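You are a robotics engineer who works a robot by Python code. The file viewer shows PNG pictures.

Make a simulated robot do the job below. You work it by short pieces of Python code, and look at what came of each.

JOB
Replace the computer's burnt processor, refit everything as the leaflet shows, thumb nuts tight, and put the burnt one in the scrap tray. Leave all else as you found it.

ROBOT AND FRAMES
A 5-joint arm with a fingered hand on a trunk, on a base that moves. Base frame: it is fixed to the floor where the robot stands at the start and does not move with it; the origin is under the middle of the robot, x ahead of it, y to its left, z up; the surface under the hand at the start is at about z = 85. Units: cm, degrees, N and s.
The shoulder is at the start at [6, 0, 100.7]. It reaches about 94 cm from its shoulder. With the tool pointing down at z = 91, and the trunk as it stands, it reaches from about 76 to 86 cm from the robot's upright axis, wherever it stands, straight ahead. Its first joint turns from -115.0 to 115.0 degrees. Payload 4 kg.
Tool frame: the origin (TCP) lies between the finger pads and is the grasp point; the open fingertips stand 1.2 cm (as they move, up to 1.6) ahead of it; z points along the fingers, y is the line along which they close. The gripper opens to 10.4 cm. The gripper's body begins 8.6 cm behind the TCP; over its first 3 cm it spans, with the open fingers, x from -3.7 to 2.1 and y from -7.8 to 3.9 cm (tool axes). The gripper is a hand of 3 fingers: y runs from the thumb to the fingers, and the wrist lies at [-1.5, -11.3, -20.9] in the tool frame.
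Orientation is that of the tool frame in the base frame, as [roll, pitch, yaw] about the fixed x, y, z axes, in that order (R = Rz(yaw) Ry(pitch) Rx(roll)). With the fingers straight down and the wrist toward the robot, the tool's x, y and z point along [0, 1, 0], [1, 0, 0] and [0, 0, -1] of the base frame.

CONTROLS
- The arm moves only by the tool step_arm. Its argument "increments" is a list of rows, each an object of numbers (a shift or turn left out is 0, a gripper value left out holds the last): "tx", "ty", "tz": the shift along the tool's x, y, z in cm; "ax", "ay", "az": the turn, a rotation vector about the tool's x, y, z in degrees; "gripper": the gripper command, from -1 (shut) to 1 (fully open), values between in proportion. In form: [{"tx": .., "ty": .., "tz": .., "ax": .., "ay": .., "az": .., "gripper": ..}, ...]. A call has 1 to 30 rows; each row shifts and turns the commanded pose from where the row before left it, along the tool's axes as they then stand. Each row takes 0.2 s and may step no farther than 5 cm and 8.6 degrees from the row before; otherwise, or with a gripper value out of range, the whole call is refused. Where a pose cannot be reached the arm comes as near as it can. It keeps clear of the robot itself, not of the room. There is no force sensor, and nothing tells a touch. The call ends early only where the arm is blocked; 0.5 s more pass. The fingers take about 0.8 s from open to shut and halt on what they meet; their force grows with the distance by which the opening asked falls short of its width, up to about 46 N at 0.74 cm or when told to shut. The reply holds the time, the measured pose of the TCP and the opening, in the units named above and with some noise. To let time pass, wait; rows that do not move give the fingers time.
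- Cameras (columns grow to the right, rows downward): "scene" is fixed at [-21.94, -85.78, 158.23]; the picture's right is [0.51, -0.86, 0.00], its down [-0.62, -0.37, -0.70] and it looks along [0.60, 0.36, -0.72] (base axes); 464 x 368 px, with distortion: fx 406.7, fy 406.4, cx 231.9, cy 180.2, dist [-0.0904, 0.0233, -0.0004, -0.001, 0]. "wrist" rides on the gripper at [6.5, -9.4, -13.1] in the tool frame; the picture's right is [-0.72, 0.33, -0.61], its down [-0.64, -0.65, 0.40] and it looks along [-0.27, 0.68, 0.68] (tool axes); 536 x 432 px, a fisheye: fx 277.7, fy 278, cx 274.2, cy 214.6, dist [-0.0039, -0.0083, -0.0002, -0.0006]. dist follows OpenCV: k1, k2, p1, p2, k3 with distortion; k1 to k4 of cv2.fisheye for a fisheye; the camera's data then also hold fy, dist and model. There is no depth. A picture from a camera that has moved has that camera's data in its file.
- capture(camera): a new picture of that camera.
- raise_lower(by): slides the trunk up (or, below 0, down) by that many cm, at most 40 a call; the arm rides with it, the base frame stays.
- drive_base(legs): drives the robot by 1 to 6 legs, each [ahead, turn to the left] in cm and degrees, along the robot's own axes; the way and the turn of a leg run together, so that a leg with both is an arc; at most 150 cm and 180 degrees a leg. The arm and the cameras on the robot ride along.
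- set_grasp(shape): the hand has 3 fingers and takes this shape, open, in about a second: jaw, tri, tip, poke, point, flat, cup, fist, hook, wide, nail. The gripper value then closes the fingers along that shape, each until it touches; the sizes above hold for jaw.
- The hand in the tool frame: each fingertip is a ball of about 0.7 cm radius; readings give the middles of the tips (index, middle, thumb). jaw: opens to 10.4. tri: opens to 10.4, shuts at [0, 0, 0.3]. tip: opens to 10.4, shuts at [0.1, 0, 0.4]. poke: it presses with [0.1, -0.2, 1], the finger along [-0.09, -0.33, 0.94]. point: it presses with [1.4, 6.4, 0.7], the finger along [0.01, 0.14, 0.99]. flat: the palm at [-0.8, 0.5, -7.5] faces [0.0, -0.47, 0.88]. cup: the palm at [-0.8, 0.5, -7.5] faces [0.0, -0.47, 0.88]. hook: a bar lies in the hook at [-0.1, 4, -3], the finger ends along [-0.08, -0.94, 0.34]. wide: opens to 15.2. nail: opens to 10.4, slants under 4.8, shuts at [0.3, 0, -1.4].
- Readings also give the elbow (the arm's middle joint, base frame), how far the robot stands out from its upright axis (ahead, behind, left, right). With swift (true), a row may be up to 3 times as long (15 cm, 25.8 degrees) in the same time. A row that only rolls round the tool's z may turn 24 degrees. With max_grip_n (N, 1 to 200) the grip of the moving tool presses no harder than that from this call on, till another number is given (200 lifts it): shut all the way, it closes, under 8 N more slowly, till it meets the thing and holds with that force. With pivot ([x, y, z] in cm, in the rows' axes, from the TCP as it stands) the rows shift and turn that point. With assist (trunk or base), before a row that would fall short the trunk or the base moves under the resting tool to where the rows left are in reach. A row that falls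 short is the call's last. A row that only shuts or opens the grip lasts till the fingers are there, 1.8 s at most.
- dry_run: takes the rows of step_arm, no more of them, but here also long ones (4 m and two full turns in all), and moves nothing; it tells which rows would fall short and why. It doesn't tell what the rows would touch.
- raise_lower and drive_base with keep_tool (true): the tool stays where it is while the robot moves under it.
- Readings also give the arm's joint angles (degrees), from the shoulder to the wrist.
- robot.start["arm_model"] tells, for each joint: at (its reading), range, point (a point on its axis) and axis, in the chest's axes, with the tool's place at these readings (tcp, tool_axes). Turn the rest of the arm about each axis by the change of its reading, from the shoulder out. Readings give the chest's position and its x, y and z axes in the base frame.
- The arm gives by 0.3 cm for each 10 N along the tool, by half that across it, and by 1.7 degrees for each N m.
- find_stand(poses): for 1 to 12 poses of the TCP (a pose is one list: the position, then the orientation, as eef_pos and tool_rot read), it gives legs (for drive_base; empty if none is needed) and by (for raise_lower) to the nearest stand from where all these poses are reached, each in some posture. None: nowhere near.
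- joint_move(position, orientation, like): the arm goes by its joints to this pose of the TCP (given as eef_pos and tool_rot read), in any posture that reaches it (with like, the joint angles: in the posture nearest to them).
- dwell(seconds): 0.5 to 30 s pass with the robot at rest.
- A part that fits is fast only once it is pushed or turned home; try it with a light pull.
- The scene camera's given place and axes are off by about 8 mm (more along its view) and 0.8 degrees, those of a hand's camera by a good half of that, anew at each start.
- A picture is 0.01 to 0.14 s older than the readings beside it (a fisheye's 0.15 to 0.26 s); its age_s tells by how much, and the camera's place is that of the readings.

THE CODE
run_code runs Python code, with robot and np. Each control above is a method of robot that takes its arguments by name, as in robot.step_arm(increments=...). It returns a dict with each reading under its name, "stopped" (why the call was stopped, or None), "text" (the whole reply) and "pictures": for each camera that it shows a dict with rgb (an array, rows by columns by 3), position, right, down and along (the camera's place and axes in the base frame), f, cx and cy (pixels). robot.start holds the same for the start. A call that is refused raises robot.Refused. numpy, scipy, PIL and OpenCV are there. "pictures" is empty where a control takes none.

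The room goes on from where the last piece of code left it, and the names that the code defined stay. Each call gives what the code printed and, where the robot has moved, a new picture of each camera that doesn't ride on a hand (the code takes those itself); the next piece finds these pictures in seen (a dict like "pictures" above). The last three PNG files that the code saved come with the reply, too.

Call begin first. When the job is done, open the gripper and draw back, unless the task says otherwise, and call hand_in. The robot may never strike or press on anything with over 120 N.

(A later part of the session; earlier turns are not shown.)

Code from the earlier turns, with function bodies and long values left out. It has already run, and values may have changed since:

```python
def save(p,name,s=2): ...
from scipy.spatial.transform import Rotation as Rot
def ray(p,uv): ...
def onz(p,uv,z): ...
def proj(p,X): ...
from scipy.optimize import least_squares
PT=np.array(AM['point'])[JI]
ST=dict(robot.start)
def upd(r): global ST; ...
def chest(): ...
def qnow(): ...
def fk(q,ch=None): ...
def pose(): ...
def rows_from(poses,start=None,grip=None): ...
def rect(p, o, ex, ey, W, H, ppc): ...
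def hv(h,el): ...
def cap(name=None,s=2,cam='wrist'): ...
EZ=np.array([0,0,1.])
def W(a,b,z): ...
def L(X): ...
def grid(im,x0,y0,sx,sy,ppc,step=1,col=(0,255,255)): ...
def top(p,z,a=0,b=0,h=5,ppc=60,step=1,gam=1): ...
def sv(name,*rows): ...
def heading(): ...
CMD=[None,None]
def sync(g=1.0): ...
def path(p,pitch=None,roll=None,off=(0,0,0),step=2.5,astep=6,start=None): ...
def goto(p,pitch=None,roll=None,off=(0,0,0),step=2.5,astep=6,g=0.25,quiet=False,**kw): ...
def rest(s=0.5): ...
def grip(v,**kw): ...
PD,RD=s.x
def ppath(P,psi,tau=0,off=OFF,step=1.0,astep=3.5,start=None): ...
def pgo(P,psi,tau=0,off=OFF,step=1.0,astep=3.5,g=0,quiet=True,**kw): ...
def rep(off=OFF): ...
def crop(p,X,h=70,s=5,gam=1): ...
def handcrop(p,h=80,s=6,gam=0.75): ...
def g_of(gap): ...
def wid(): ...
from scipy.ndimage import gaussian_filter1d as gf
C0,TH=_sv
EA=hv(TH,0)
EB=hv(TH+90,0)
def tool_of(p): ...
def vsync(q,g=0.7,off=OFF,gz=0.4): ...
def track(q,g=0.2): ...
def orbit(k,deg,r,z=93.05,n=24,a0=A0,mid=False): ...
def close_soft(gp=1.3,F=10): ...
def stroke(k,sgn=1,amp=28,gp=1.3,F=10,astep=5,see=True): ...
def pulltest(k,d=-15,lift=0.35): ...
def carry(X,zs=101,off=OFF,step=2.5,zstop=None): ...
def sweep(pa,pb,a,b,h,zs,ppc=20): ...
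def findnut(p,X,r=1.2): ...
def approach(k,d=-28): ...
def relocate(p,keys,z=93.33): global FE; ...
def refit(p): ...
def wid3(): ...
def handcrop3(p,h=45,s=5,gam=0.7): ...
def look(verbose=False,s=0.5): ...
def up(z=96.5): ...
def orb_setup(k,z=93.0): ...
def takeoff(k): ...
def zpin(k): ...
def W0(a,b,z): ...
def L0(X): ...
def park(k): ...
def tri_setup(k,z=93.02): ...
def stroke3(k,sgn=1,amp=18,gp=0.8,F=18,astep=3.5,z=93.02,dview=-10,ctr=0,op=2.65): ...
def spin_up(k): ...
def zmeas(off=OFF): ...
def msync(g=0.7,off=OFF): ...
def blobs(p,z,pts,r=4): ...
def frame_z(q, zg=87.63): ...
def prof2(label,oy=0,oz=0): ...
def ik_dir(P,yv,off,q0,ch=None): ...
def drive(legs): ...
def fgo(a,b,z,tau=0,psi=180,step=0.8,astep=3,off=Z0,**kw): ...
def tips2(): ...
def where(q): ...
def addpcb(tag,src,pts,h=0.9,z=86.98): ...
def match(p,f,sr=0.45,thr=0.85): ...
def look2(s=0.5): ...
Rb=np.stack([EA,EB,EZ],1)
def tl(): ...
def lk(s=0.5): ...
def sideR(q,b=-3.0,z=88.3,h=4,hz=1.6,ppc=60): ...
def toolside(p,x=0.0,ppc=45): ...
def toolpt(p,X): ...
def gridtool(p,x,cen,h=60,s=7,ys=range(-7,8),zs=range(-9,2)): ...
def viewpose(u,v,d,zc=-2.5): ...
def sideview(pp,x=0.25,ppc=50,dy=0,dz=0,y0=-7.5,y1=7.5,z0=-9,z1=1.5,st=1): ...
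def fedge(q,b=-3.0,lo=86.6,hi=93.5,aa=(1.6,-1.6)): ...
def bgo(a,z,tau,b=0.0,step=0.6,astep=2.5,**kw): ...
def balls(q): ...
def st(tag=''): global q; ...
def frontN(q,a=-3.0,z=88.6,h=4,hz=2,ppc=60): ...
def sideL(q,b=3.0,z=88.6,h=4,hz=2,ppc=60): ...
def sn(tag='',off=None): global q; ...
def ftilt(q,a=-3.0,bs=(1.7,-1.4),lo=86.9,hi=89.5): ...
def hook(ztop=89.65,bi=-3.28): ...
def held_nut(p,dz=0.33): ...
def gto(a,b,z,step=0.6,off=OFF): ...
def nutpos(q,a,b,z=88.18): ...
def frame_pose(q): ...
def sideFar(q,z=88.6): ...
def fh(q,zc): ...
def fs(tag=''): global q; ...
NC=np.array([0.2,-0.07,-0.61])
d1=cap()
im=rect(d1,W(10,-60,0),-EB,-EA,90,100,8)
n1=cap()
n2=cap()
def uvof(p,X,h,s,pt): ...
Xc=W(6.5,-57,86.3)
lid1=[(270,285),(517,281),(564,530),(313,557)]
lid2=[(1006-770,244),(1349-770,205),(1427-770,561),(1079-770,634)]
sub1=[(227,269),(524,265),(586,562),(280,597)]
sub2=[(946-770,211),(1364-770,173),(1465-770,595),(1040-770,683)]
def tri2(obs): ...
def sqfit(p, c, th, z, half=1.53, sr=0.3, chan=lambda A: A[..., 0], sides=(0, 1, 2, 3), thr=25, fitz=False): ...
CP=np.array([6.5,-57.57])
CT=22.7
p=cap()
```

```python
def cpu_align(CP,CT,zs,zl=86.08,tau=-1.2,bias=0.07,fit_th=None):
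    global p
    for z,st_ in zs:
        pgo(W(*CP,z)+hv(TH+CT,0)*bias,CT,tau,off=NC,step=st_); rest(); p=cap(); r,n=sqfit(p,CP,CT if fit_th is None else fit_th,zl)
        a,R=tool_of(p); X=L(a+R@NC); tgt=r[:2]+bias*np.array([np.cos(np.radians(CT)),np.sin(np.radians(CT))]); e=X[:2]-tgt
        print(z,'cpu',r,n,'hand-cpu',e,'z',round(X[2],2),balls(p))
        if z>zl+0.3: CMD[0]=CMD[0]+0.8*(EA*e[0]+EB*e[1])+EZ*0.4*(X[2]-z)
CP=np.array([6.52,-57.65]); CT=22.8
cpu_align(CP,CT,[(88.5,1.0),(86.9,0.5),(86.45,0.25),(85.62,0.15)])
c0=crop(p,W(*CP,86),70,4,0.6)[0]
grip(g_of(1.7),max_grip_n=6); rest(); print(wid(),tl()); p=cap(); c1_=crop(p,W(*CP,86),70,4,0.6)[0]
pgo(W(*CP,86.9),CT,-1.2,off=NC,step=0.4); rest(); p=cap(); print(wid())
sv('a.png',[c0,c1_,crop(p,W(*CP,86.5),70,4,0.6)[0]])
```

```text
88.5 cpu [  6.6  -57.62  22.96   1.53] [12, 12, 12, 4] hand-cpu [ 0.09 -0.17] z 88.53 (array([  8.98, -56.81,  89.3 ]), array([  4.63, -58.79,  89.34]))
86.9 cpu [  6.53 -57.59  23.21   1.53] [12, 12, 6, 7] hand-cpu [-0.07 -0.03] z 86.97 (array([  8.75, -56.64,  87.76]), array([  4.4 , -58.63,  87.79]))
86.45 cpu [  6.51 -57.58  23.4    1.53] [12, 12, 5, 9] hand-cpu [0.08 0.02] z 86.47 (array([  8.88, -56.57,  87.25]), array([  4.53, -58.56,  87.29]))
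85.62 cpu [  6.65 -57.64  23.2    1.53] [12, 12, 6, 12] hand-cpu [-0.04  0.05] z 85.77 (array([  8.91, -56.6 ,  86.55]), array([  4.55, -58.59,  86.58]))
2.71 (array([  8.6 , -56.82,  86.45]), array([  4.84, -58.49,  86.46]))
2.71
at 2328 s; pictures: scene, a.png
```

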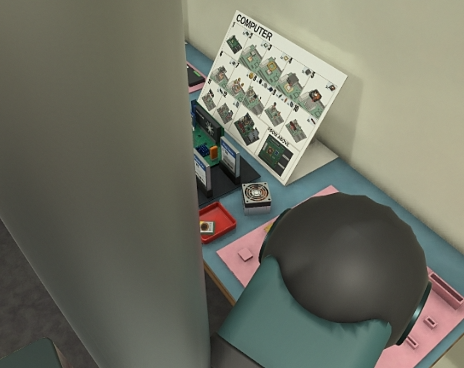

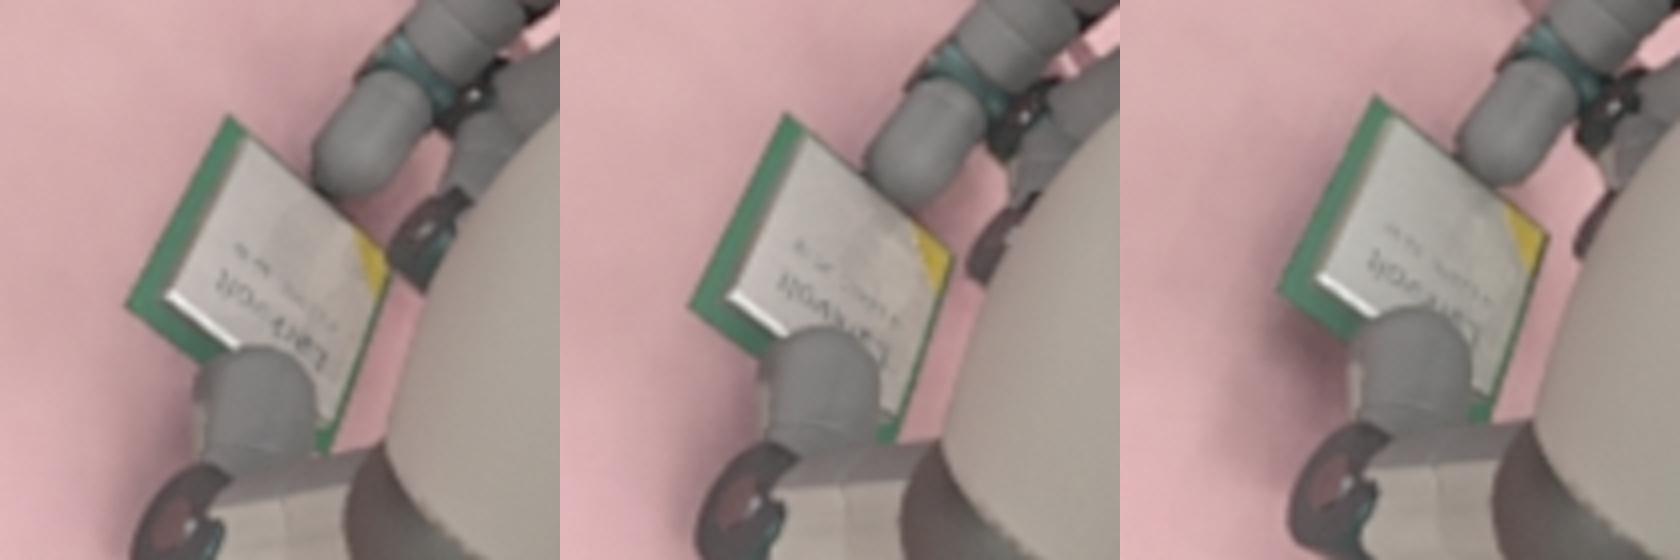

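```python
pgo(W(*CP,92),CT,-1.2,off=NC,step=1.0); goto(W(-3,-62,98),PD,RD,off=NC,step=1.5,quiet=True)
drive([[-31.5,0]])
goto(W(-3,-58,98),PD,RD,off=NC,step=2,quiet=True); print(wid())
goto(W(-4,-58,99),180,85,off=NC,astep=6,quiet=True); goto(W(-3,-58,96),217.4,170,off=NC,astep=6,quiet=True); rest(); print(wid(),qnow())
p=cap(); save(p,'a.png',2); print(Rb.T@pose()[1])
```

```text
shoulder [-50.74 -49.79 122.5 ] heading -89.56
2.78
2.77 [-99.8  88.3  17.7 110.7 170. ]
[[ 0.31 -0.95 -0.02]
 [-0.94 -0.31  0.1 ]
 [-0.1  -0.01 -0.99]]
at 2344 s; pictures: scene, a.png
```

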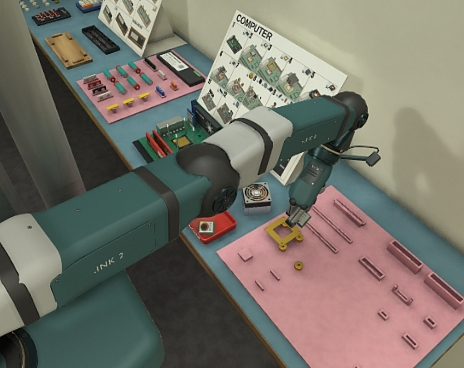

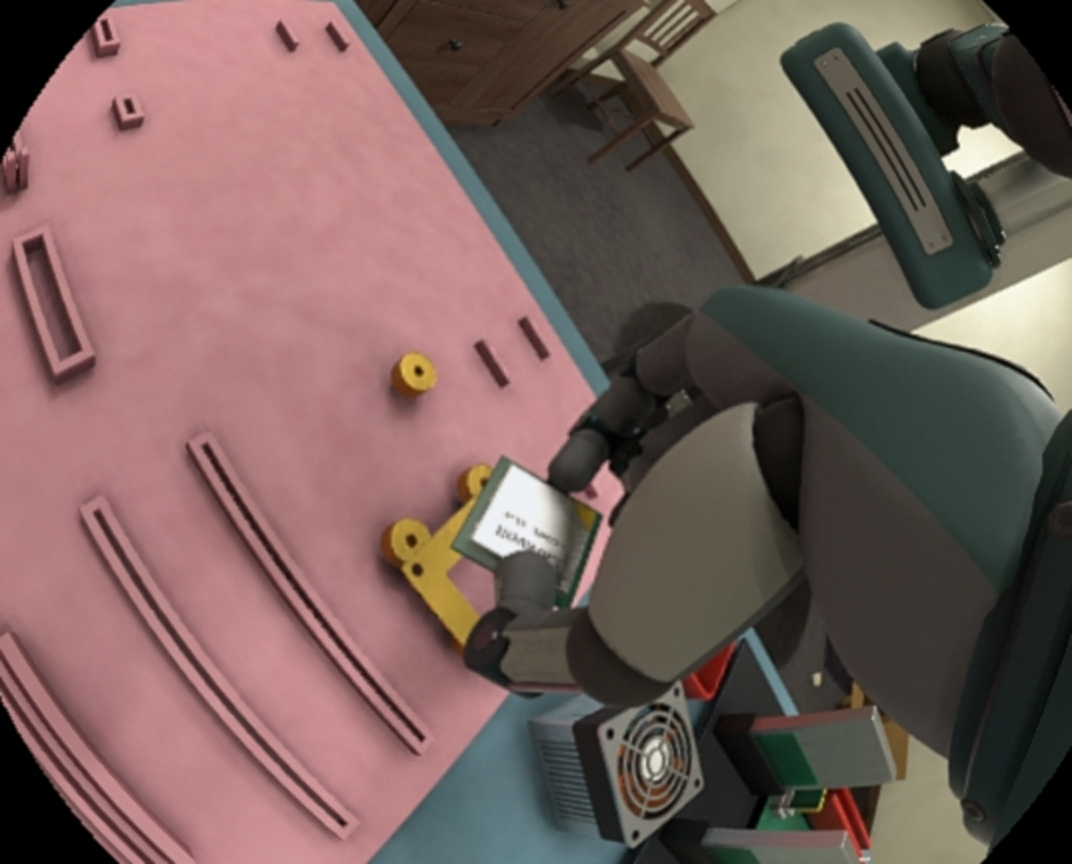

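```python
print(L(pose()[0]),L(CMD[0]),L(fk(qnow())[0]),ST['robot x, y, heading'],ST['chest position'],TH,C0); print(ST['text'][:1500])
c,C=chest(); print(L(c+C@PT[1]))
```

```text
[  6.59 -40.4   92.52] [ -0.66 -53.4   94.69] [  6.56 -40.33  92.49] [-21.36, -48.97, -115.8] [-21.15, -48.89, 122.49] -26.100919555594636 [ 43.71 -31.9    0.  ]
time: 2343.9
eef_pos: [31.85, -71.08, 92.52]
tool_rot: [-179.3, 5.8, -97.8]
finger_gap: 2.5
shape: nail
fingertips: [[0.27, 2.05, -1.28], [-0.95, -0.2, -5.9], [0.3, -2.11, -1.57]]
joint angles: [-99.8, 88.3, 0.0, 17.7, 0.0, 110.7, 170.0]
elbow: [8.72, -63.53, 119.84]
trunk travel left (down, up): [-73.7, 25.3]
robot x, y, heading: [-21.36, -48.97, -115.8]
stands out: [28.6, 28.6, 74.1, 32.6]
chest position: [-21.15, -48.89, 122.49]
chest axes: [[-0.4331, -0.9013, 0.0], [0.9013, -0.4331, -0.0003], [0.0003, -0.0001, 1.0]]
[-50.73 -49.79 122.5 ]
at 2344 s; pictures: none, as the robot has not moved
```

```python
def send(P,grip=None,**kw):
    rows=rows_from(P,start=tuple(CMD),grip=grip)
    for i in range(0,len(rows),30):
        r=upd(robot.step_arm(increments=rows[i:i+30],**kw))
        if r['stopped']:
            print('STOPPED',r['stopped']); print(r['text']); sync(); raise Exception('stopped')
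        CMD[0],CMD[1]=P[min(i+29,len(P)-1)][0].copy(),P[min(i+29,len(P)-1)][1].copy()
        if np.linalg.norm(pose()[0]-CMD[0])>1.2:
            print('OFF by',L(pose()[0])-L(CMD[0])); print(r['text']); sync(); raise Exception('off')
    return r
sync(); a_=L(CMD[0]+CMD[1]@NC)
goto(W(a_[0]-3,a_[1],97),off=NC,step=1.5); goto(W(-3,-58,97),217.4,170,off=NC,step=2); print(wid())
s=cap('s.png',2,'scene')
```

```text
at [  3.61 -40.49  96.79] err [-0.12  0.13 -0.21] rerr [0.08 0.13 0.04] q [-100.4   69.6   48.3   98.7  170.2] gap 2.54
at [ -2.64 -58.12  97.01] err [ 0.36 -0.12  0.01] rerr [ 0.39  0.05 -0.06] q [-81.1  57.1  73.3  86.6 169.9] gap 2.5
2.87
at 2348 s; pictures: scene, s.png
```

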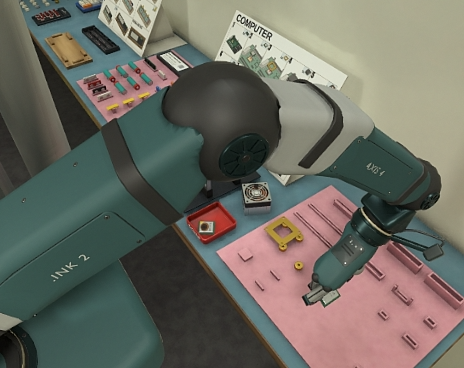

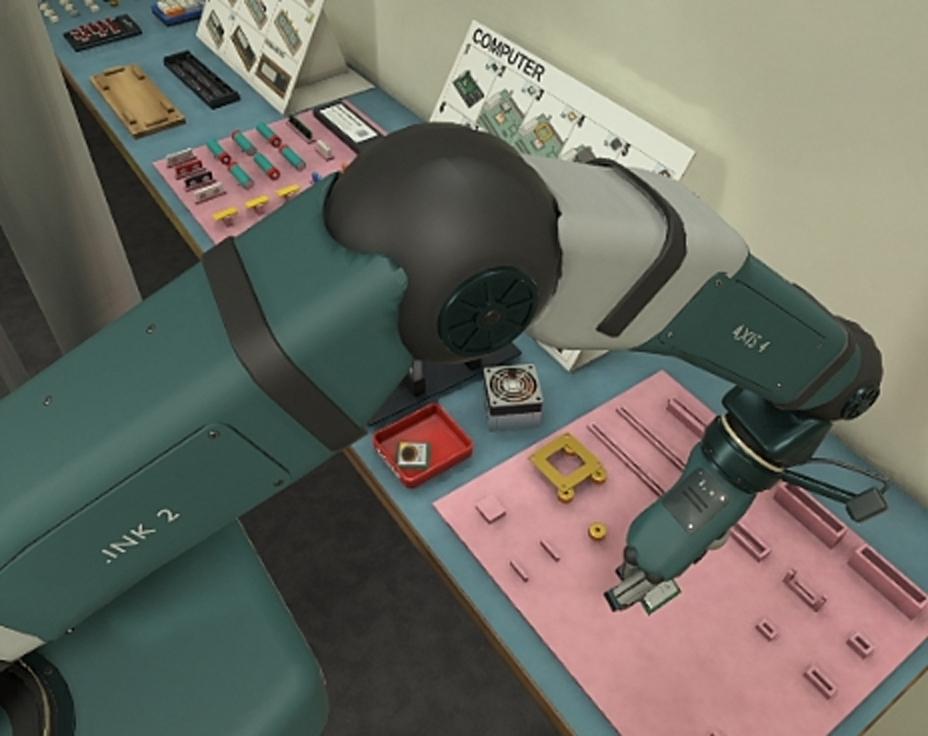

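```python
import inspect
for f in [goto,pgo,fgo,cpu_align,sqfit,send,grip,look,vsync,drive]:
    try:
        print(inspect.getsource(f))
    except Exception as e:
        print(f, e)
```

```text
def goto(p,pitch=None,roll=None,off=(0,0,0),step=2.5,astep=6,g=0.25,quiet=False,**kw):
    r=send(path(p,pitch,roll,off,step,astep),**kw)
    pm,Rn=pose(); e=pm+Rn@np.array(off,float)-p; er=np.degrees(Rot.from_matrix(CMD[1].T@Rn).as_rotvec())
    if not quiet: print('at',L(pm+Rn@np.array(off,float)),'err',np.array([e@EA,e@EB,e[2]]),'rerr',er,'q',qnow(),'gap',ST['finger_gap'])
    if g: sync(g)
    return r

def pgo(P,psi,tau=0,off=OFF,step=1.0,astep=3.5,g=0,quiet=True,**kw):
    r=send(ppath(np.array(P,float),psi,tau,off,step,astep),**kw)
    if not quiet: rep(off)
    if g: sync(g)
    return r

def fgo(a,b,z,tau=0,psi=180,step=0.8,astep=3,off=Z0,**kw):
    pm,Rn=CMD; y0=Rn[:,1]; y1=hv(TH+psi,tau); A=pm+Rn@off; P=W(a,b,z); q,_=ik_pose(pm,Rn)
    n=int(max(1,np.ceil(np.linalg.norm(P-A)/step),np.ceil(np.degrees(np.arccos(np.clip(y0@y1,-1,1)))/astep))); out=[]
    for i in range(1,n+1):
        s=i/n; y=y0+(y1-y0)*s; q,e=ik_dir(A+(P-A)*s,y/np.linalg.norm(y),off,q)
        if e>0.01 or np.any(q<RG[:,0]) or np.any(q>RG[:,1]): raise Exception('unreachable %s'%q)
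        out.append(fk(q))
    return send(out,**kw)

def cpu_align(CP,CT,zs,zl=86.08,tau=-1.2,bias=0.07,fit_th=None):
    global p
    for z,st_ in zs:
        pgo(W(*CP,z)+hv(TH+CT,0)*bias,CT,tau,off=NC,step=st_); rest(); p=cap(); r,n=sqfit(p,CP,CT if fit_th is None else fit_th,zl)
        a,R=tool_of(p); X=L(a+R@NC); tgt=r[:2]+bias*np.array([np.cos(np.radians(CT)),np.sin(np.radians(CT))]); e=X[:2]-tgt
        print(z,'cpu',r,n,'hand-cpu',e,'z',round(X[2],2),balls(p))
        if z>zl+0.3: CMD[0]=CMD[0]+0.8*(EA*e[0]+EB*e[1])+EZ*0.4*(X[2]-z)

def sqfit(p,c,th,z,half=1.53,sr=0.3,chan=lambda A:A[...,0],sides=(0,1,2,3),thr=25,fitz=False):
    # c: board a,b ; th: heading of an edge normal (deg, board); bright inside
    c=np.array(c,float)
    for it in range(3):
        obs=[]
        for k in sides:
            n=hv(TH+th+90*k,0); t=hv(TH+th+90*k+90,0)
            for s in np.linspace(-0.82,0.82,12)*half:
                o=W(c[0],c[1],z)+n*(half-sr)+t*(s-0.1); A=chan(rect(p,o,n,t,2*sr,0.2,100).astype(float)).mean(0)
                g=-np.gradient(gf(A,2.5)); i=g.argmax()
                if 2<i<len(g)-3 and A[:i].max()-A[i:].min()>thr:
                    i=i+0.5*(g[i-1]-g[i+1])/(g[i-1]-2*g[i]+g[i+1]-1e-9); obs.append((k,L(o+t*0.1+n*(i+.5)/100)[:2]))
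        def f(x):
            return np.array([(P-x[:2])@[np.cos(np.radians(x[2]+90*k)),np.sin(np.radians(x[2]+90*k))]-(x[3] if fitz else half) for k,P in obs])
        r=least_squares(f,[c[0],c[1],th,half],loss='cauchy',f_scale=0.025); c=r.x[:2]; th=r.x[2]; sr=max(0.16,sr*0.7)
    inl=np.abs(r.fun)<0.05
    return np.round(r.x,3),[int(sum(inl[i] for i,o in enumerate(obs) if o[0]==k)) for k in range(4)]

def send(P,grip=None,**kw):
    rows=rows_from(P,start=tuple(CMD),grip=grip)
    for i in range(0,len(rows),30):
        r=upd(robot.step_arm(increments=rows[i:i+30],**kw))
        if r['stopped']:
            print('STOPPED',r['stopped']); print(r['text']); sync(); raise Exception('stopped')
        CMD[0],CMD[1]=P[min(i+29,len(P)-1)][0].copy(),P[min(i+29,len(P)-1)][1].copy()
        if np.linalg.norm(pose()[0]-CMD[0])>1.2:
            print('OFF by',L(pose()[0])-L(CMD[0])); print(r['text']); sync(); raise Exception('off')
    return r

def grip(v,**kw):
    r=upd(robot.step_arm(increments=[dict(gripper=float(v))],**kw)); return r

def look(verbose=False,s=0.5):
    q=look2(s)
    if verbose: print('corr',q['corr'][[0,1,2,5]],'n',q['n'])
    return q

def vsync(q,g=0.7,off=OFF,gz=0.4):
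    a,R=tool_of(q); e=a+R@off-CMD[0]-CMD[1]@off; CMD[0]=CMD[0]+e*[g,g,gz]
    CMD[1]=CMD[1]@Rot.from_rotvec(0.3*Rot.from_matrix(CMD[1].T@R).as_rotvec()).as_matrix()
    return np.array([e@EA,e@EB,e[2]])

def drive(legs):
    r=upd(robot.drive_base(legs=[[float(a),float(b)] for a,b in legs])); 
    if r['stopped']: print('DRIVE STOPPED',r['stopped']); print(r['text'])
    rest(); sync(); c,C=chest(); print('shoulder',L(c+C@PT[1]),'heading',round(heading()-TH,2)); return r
at 2348 s; pictures: none, as the robot has not moved
```

```python
p=cap('w0',1.6); s=cap('s0',1.8,'scene'); print(rep(NC)); print(qnow(), wid())
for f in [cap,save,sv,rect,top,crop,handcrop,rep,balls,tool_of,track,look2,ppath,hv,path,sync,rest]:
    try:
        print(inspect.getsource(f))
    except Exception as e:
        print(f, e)
```

```text
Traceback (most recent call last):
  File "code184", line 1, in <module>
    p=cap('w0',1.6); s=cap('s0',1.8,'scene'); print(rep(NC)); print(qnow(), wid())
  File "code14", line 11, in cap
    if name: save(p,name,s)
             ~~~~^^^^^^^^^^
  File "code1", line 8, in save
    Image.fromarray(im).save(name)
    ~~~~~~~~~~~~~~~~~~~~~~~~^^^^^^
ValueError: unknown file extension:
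at 2348 s; pictures: none, as the robot has not moved
```

```python
p=cap('w0.png',1.6); s=cap('s0.png',1.8,'scene'); print(rep(NC)); print(qnow(), wid())
```

```text
at [ -2.64 -58.12  97.01] err [ 0.27 -0.09  0.  ] rerr [ 0.29  0.03 -0.05] gap 2.5 tips [ 0.2   2.03 -1.4 ] [ 0.27 -2.24 -1.51]
None
[-81.1  57.1  73.3  86.6 169.9] 2.87
at 2348 s; pictures: w0.png, s0.png
```

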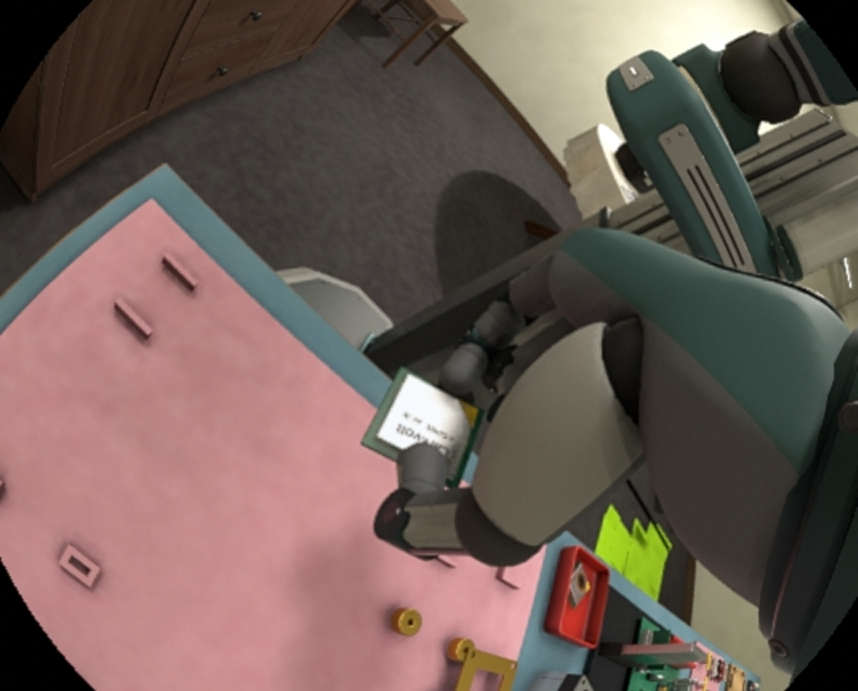

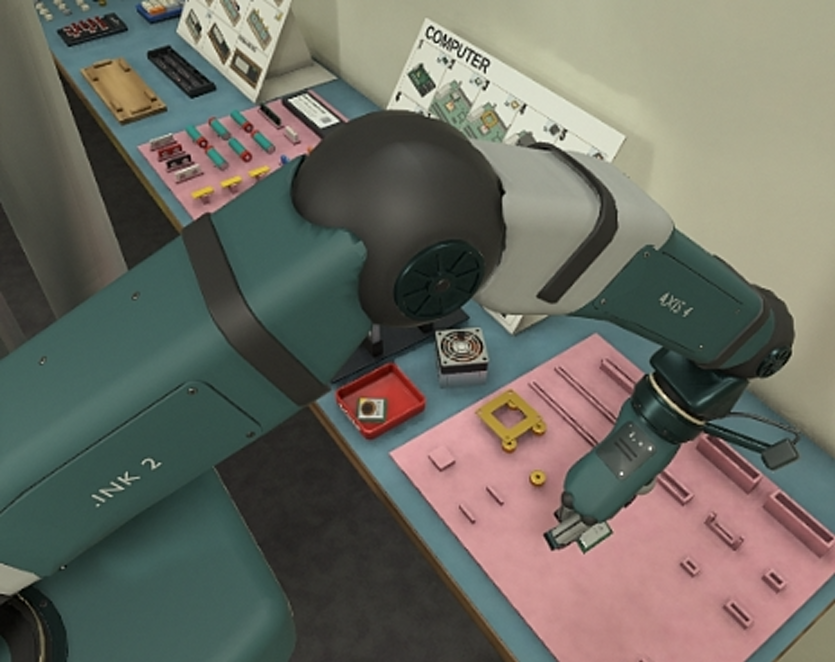

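```python
a,R=tool_of(p); X=a+R@NC
cr=crop(p,X,50,9); save(cr[0],'c.png',1); print(cr[1]); print('R in board', np.array([[R[:,i]@EA,R[:,i]@EB,R[2,i]] for i in range(3)]))
print(balls(p), L(X))
save(top(p,85.7,-3,-55,10,45,2),'t.png',1)
```

```text
(np.int64(217), np.int64(213), 9)
R in board [[-0.01 -0.99 -0.11]
 [-1.    0.01 -0.01]
 [ 0.01  0.11 -0.99]]
(array([ -4.96, -58.29,  97.93]), array([ -0.69, -58.41,  98.07])) [ -2.85 -58.22  97.16]
at 2348 s; pictures: c.png, t.png
```

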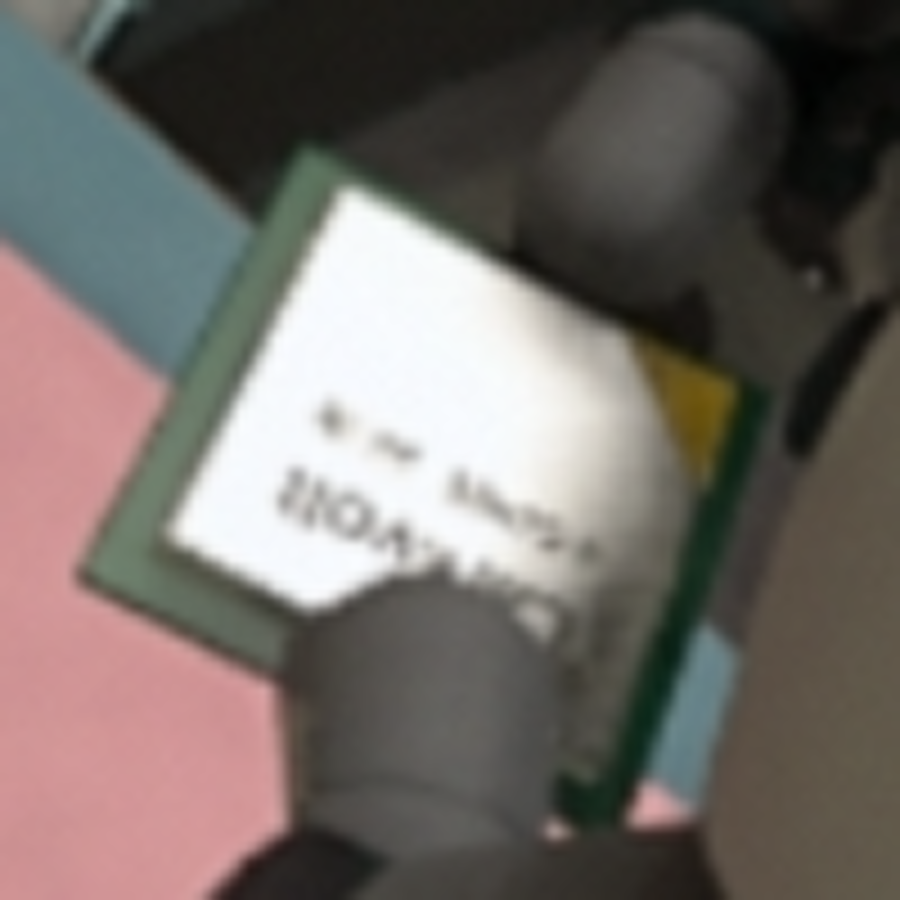

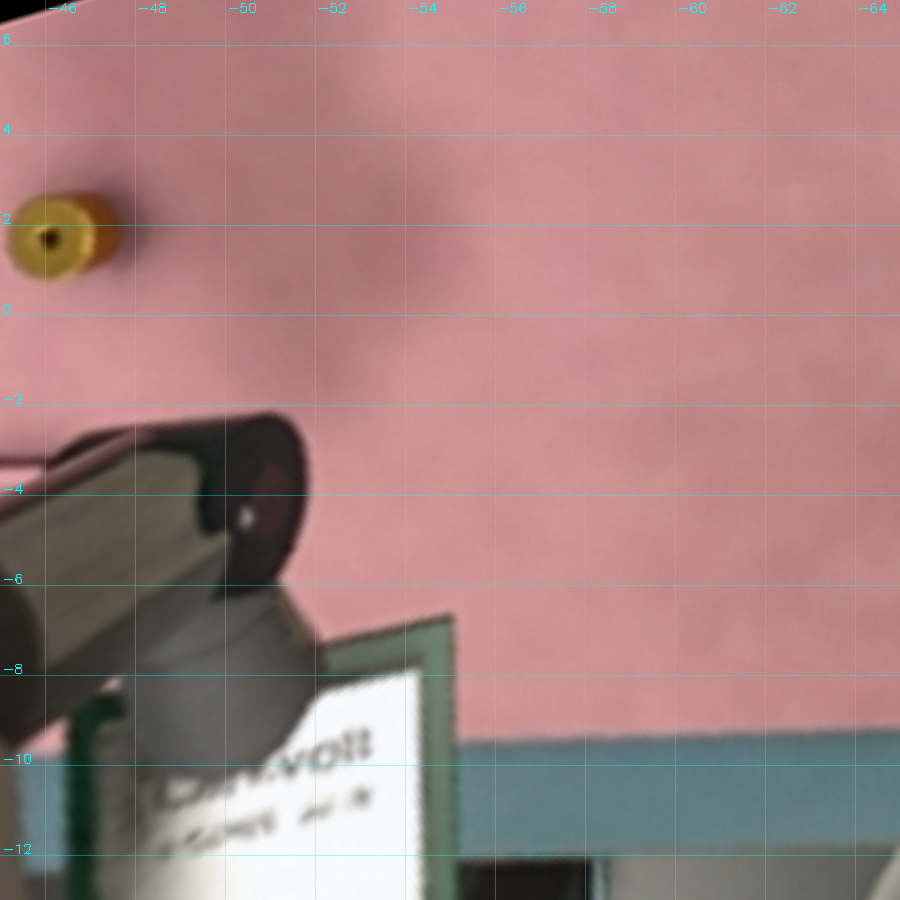

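```python
def cpu_pnp(p,cr,pts,x0):
    # pts: list of (model xyz, crop px)
    u0,v0,s=cr[1]
    M=np.array([m for m,_ in pts],float); U=np.array([[u0+(x+.5)/s-.5,v0+(y+.5)/s-.5] for _,(x,y) in pts])
    B=np.array([EA,EB,EZ]).T
    def f(x):
        Rr=Rot.from_euler('xyz',x[3:],degrees=True).as_matrix()
        X=W(*x[:3])+(M@Rr.T)@B.T
        return (proj(p,X)-U).ravel()
    r=least_squares(f,x0); return np.round(r.x,2),np.round(r.fun,1)
h=1.875;l=1.53
pts=[((-h,-h,-0.28),(310,145)),((h,-h,-0.28),(80,578)),((-h,h,-0.28),(765,390)),((h,h,-0.28),(608,828)),((-l,-l,0),(343,183)),((l,-l,0),(165,540)),((-l,l,0),(738,378))]
print(cpu_pnp(p,cr,pts,[-2.8,-58.2,97.4,0,0,0]))
```

```text
(array([ -3.08, -57.98,  96.88,  25.38,   2.35,   1.95]), array([-0.2,  0.1,  0.4, -0.4,  0.6, -0.8,  0.1,  0.5,  0.1,  0.1, -0.2, -0.1, -0.8,  0.5]))
at 2348 s; pictures: none, as the robot has not moved
```

```python
goto(W(-3,-58,88.5),off=NC,step=1.5); rest(); p=cap(); a,R=tool_of(p); print(L(a+R@NC),balls(p),wid())
i1=crop(p,a+R@NC,50,5)[0]
goto(W(-3,-58,87.0),off=NC,step=0.5); rest(); p=cap(); a,R=tool_of(p); print(L(a+R@NC),balls(p),wid())
i2=crop(p,a+R@NC,50,5)[0]
sv('c.png',[i1,i2])
```

```text
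at [ -2.92 -58.16  89.4 ] err [ 0.08 -0.16  0.9 ] rerr [ 0.29  0.04 -0.03] q [-81.   65.9  70.4  80.7 169.8] gap 2.53
[ -2.97 -58.24  89.41] (array([ -5.08, -58.3 ,  90.17]), array([ -0.81, -58.42,  90.31])) 2.87
at [ -2.88 -58.12  87.56] err [ 0.12 -0.12  0.56] rerr [ 0.12 -0.05  0.  ] q [-81.   68.2  69.2  79.7 169.8] gap 2.53
[ -3.   -58.18  87.59] (array([ -5.11, -58.24,  88.36]), array([ -0.84, -58.37,  88.49])) 2.87
at 2352 s; pictures: scene, c.png
```

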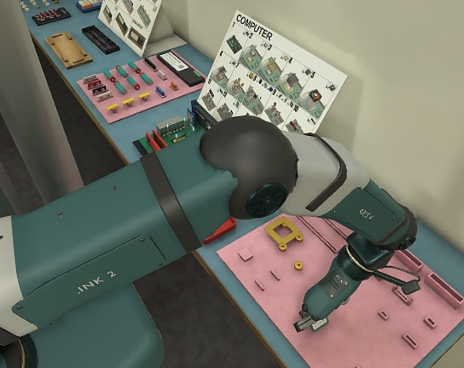

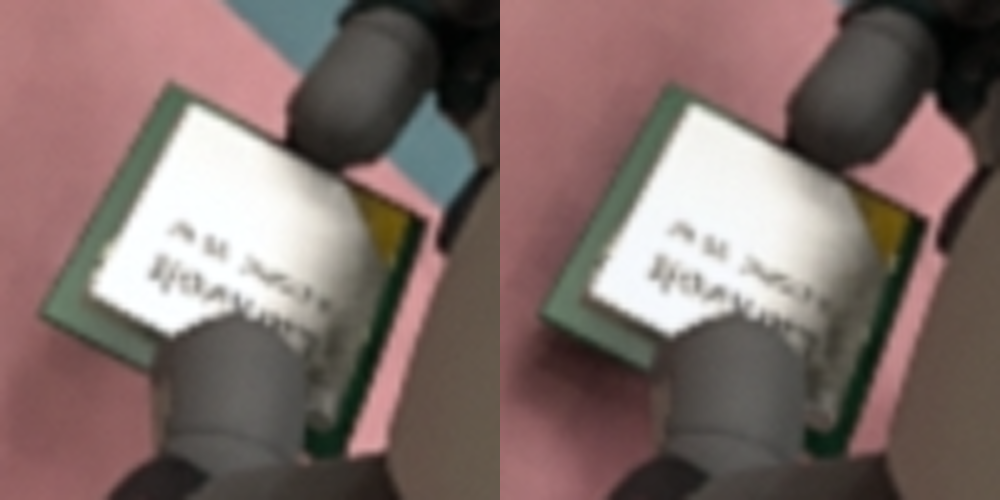

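```python
ims=[]
for z in [86.6,86.3,86.0]:
    goto(W(-3,-58,z),off=NC,step=0.2,g=0); rest(); p=cap(); a,R=tool_of(p); print(L(a+R@NC),balls(p),wid())
    ims.append(crop(p,a+R@NC,50,4)[0])
sv('c.png',ims)
```

```text
at [ -2.9  -58.07  87.19] err [ 0.1  -0.07  0.59] rerr [ 0.19 -0.03  0.02] q [-81.   68.9  68.7  79.5 169.9] gap 2.53
[ -3.04 -58.18  87.09] (array([ -5.14, -58.25,  87.86]), array([ -0.87, -58.36,  87.99])) 2.87
at [ -2.97 -58.22  86.76] err [ 0.03 -0.22  0.46] rerr [ 0.19 -0.03  0.02] q [-81.   69.2  68.6  79.2 169.8] gap 2.53
[ -3.07 -58.06  86.85] (array([ -5.17, -58.12,  87.62]), array([ -0.91, -58.25,  87.74])) 2.87
at [ -2.96 -58.31  86.34] err [ 0.04 -0.31  0.34] rerr [ 0.19 -0.03  0.02] q [-80.9  69.7  68.3  79.1 169.8] gap 2.53
[ -3.03 -58.15  86.54] (array([ -5.14, -58.21,  87.31]), array([ -0.93, -58.25,  87.33])) 2.81
at 2356 s; pictures: scene, c.png
```

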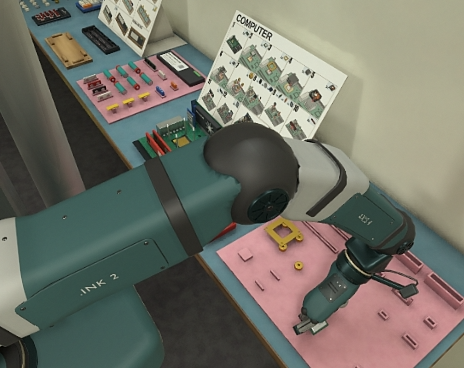

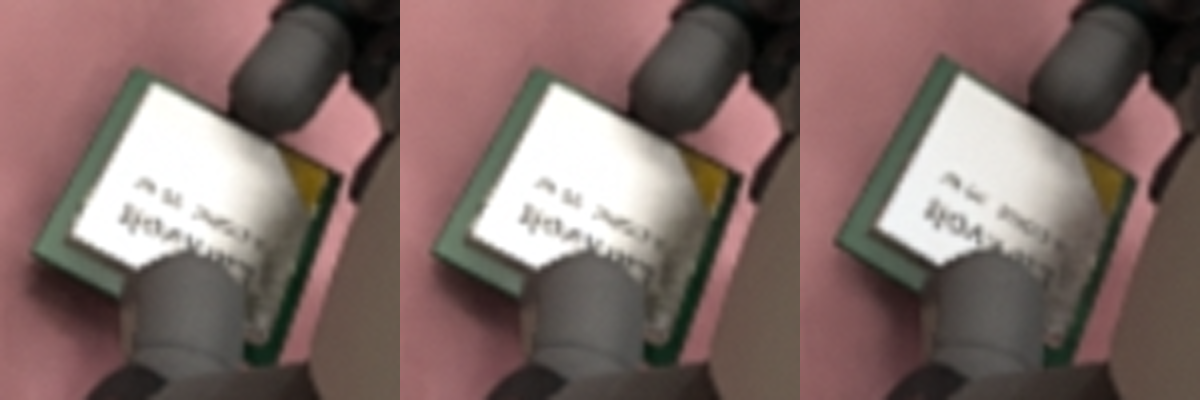

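```python
ims=[]
for z in [85.8,85.65]:
    goto(W(-3,-58,z),off=NC,step=0.1,g=0); rest(); p=cap(); a,R=tool_of(p); print(L(a+R@NC),balls(p),wid())
    ims.append(crop(p,a+R@NC,50,5)[0])
sv('c.png',ims)
```

```text
at [ -2.96 -58.21  86.27] err [ 0.04 -0.21  0.47] rerr [ 0.19 -0.03  0.02] q [-81.   70.   68.2  78.9 169.8] gap 2.51
[ -3.18 -58.18  86.16] (array([ -5.28, -58.25,  86.93]), array([ -1.15, -58.29,  87.04])) 2.73
at [ -2.73 -58.05  86.23] err [ 0.27 -0.05  0.58] rerr [ 0.18  0.07 -0.08] q [-81.1  70.1  67.8  79.1 170. ] gap 2.51
[ -2.8  -57.94  86.15] (array([ -4.91, -58.01,  86.92]), array([ -0.78, -58.04,  87.03])) 2.73
at 2358 s; pictures: scene, c.png
```

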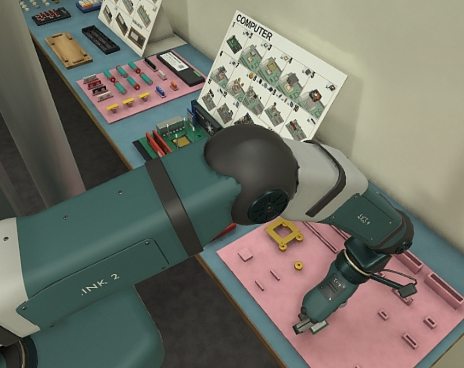

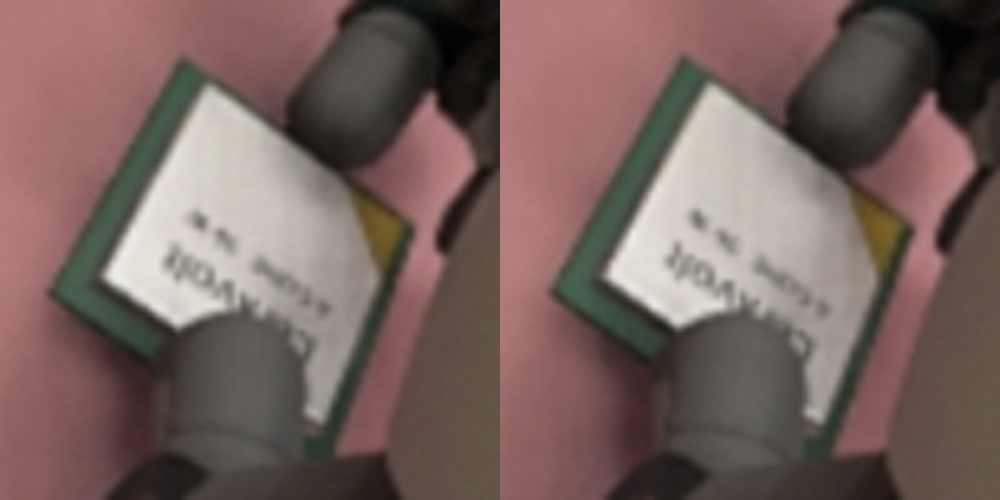

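```python
cr=crop(p,a+R@NC,50,5)
pts=[((-h,-h,-0.28),(185,57)),((h,-h,-0.28),(53,292)),((-h,h,-0.28),(415,229)),((-l,-l,0),(208,80)),((l,-l,0),(102,278)),((l,l,0),(321,423))]
print(cpu_pnp(p,cr,pts,[-2.8,-58.2,86.4,0,0,0]))
save(top(p,86.08,-3,-58,4,110,1),'t.png',1)
```

```text
(array([ -2.89, -57.86,  86.2 ,  12.19,   0.43,  -0.44]), array([ 0.1, -0.1, -0.1, -0.2, -0.1, -0.4, -0. ,  0.5,  0.1, -0.2,  0.1,  0.4]))
at 2358 s; pictures: t.png
```

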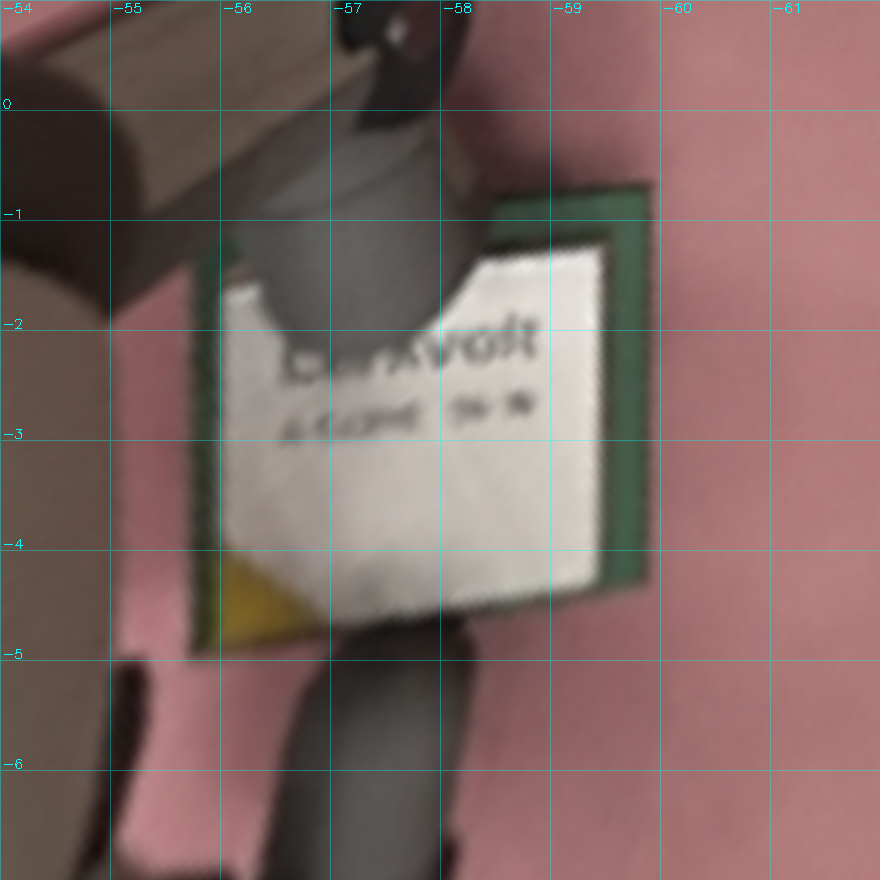

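```python
ims=[]
for z in [85.5,85.35]:
    goto(W(-3.1,-58.05,z),off=NC,step=0.1,g=0); rest(); p=cap(); a,R=tool_of(p); print(L(a+R@NC),balls(p),wid())
    ims.append(top(p,86.08,-3,-58,3.5,70,1))
    if L(a+R@NC)[2]<85.92: break
sv('c.png',ims)
```

```text
at [ -2.94 -58.08  86.1 ] err [ 0.16 -0.03  0.6 ] rerr [ 0.17  0.07 -0.15] q [-81.1  70.2  68.   78.8 169.9] gap 2.51
[ -3.11 -58.2   86.05] (array([ -5.09, -58.23,  86.85]), array([ -1.09, -58.31,  86.93])) 2.6
at [ -2.88 -58.16  85.85] err [ 0.22 -0.11  0.5 ] rerr [ 0.18 -0.03 -0.05] q [-81.   70.4  67.9  78.8 169.9] gap 2.51
[ -3.11 -58.19  85.87] (array([ -5.08, -58.22,  86.66]), array([ -1.08, -58.3 ,  86.74])) 2.6
at 2360 s; pictures: scene, c.png
```

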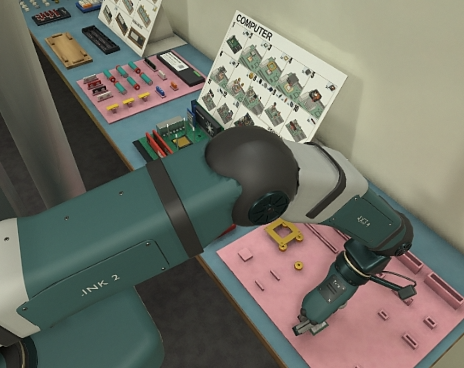

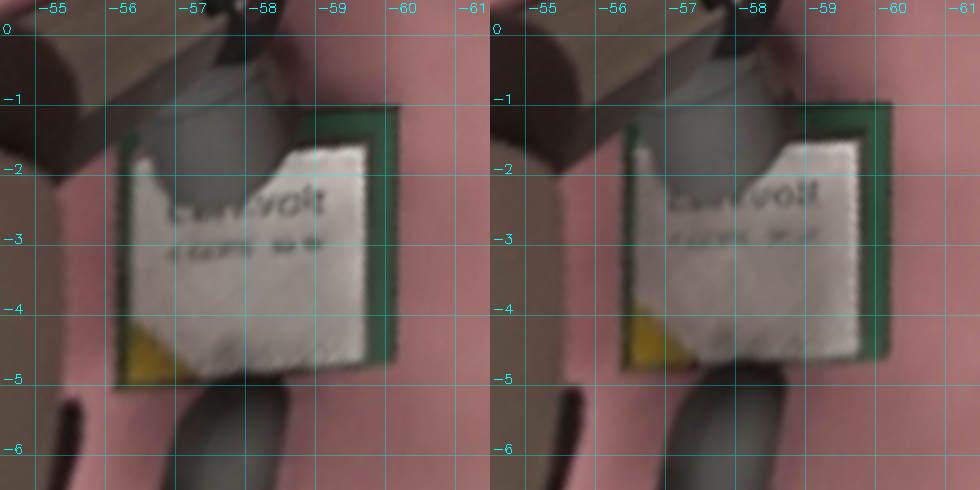

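```python
grip(g_of(3.4)); rest(); p=cap(); i1=top(p,86.08,-3,-58,3.5,70,1); print(wid())
goto(W(-3.1,-58.05,88),off=NC,step=0.6,g=0); goto(W(-3.1,-58.05,92),off=NC,step=1.5,g=0); rest(); p=cap(); i2=top(p,86.08,-3,-58,3.5,70,1)
print(sqfit(p,(-3.1,-58.2),0,86.08))
sv('c.png',[i1,i2])
```

```text
3.52
at [ -3.14 -58.3   88.49] err [-0.04 -0.25  0.49] rerr [ 0.18 -0.03 -0.05] q [-80.9  66.6  70.7  79.7 169.8] gap 3.22
at [ -3.01 -58.22  92.46] err [ 0.09 -0.17  0.46] rerr [ 0.28 -0.03 -0.05] q [-80.9  61.8  72.7  82.4 169.8] gap 3.22
(array([ -2.93, -58.16,  -0.6 ,   1.53]), [12, 12, 12, 12])
at 2365 s; pictures: scene, c.png
```

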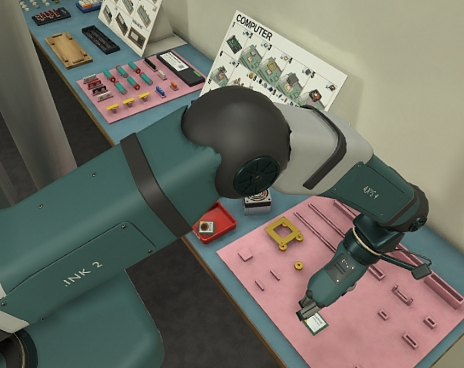

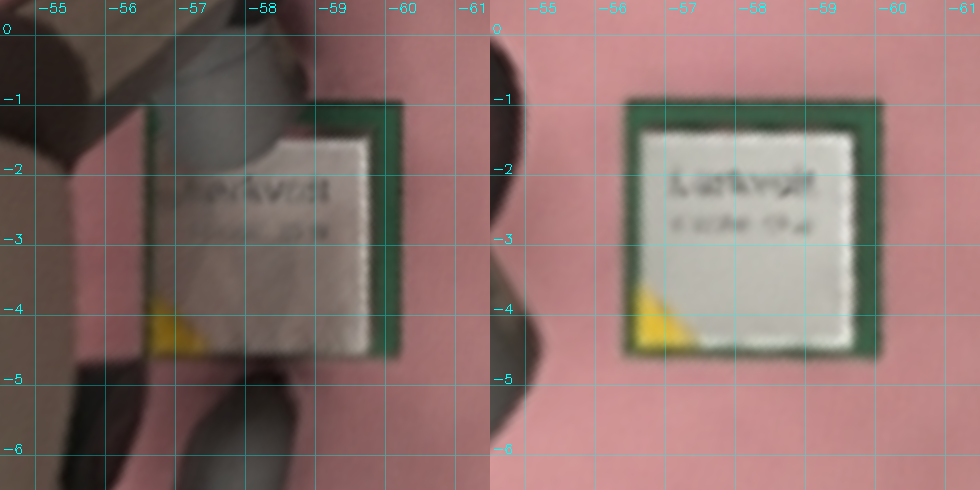

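```python
CP=np.array([-2.93,-58.16]); CT=-0.6
goto(W(-3,-58,101),off=NC,step=2.5)
goto(W(-3,-58,102),180,85,off=NC,astep=8)
goto(W(-3,-58,102),PD,RD,off=NC,astep=8)
c,C=chest(); print('shoulder',L(c+C@PT[1]),'heading',round(heading()-TH,2))
```

```text
at [ -2.94 -58.31 101.68] err [ 0.06 -0.31  0.68] rerr [ 0.19 -0.02  0.02] q [-80.9  51.9  74.9  90.1 169.8] gap 3.22
at [ -2.87 -58.15 102.41] err [ 0.13 -0.15  0.41] rerr [0.01 0.11 0.13] q [-75.7  31.2 107.3  41.6  85. ] gap 3.22
at [ -3.06 -58.02 102.19] err [-0.06 -0.02  0.19] rerr [ 0.19 -0.1  -0.09] q [-77.8  23.7 127.9  -8.4  -0.2] gap 3.22
shoulder [-50.78 -49.77 122.46] heading -89.56
at 2373 s; pictures: scene
```

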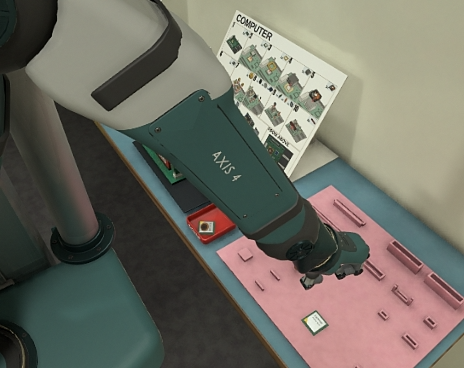

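```python
drive([[8.1,0]])
print(L(pose()[0]))
goto(W(*CP,94),PD,RD,off=NC,step=2)
rest(); p=cap(); r,n=sqfit(p,CP,CT,86.08); print(r,n); a,R=tool_of(p); print(np.array([[R[:,i]@EA,R[:,i]@EB,R[2,i]] for i in range(3)]), wid())
save(top(p,86.08,-3,-58,4,100,1),'t.png',1)
```

```text
shoulder [-50.74 -57.72 122.46] heading -89.58
[ -2.77 -65.98 101.73]
at [ -3.2  -58.43  94.03] err [-0.27 -0.27  0.03] rerr [-0.   -0.29  0.03] q [-86.6  36.6 127.9 -21.3  -0.5] gap 3.22
[ -3.22 -58.24  -0.29   1.53] [12, 12, 12, 12]
[[ 0.04  1.   -0.  ]
 [ 1.   -0.04 -0.  ]
 [-0.   -0.   -1.  ]] 3.52
at 2377 s; pictures: scene, t.png
```

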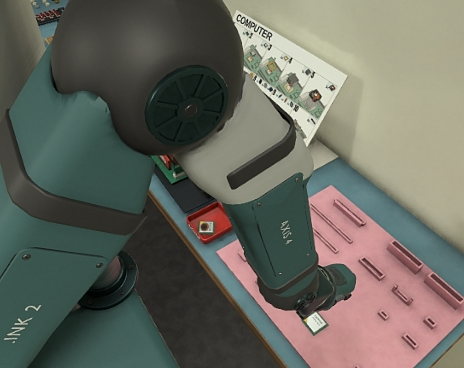

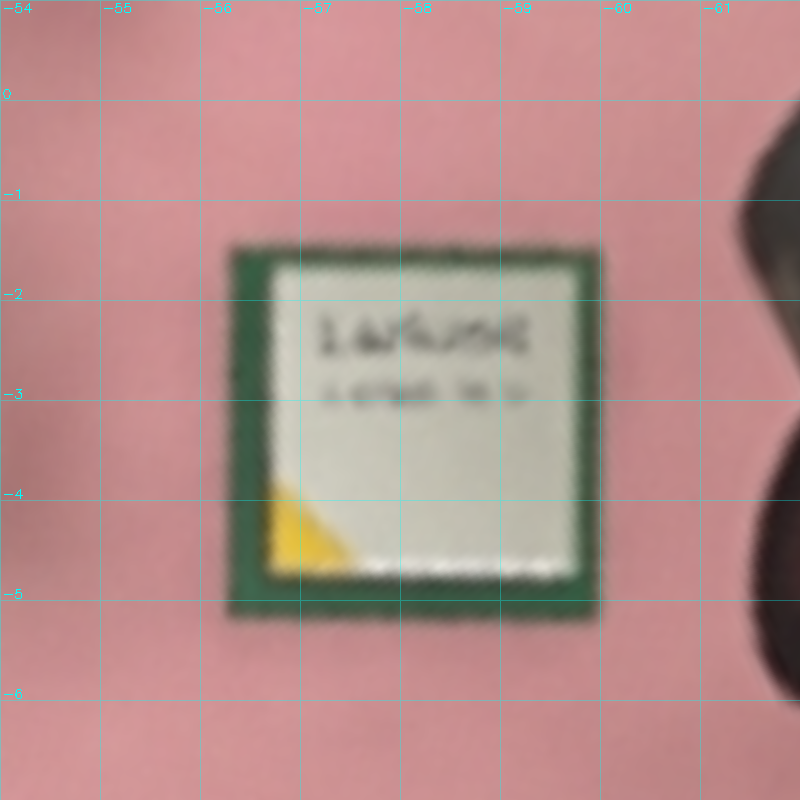

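```python
drive([[1.7,0]])
CP=np.array([-3.22,-58.24]); CT=-0.3
grip(g_of(3.15))
pgo(W(*CP,91),CT,-1.2,off=NC,step=1.5); rest(); p=cap(); r,n=sqfit(p,CP,CT,86.08); print(r,n); CP=r[:2]; CT=r[2]
a,R=tool_of(p); print(np.array([[R[:,i]@EA,R[:,i]@EB,R[2,i]] for i in range(3)]), wid())
cpu_align(CP,CT,[(88.5,1.0),(86.9,0.5),(86.45,0.25)])
a,R=tool_of(p); sv('c.png',[crop(p,a+R@NC,50,5)[0],top(p,86.08,CP[0],CP[1],2.5,100,1)])
```

```text
shoulder [-50.78 -59.3  122.47] heading -89.57
[ -3.1  -58.21  -0.35   1.53] [12, 12, 12, 12]
[[ 0.01  1.   -0.01]
 [ 1.   -0.01  0.02]
 [ 0.02 -0.01 -1.  ]] 3.21
88.5 cpu [ -3.22 -58.17  -0.19   1.53] [12, 12, 11, 2] hand-cpu [0.24 0.01] z 88.47 (array([ -0.6 , -58.2 ,  89.32]), array([ -5.21, -58.19,  89.33]))
86.9 cpu [ -3.34 -58.21  -0.37   1.53] [12, 12, 5, 8] hand-cpu [-0.08 -0.05] z 86.9 (array([ -1.04, -58.31,  87.76]), array([ -5.65, -58.3 ,  87.75]))
86.45 cpu [ -3.15 -58.25  -0.28   1.53] [12, 12, 6, 9] hand-cpu [-0.08 -0.03] z 86.6 (array([ -0.85, -58.33,  87.46]), array([ -5.46, -58.31,  87.46]))
at 2386 s; pictures: scene, c.png
```

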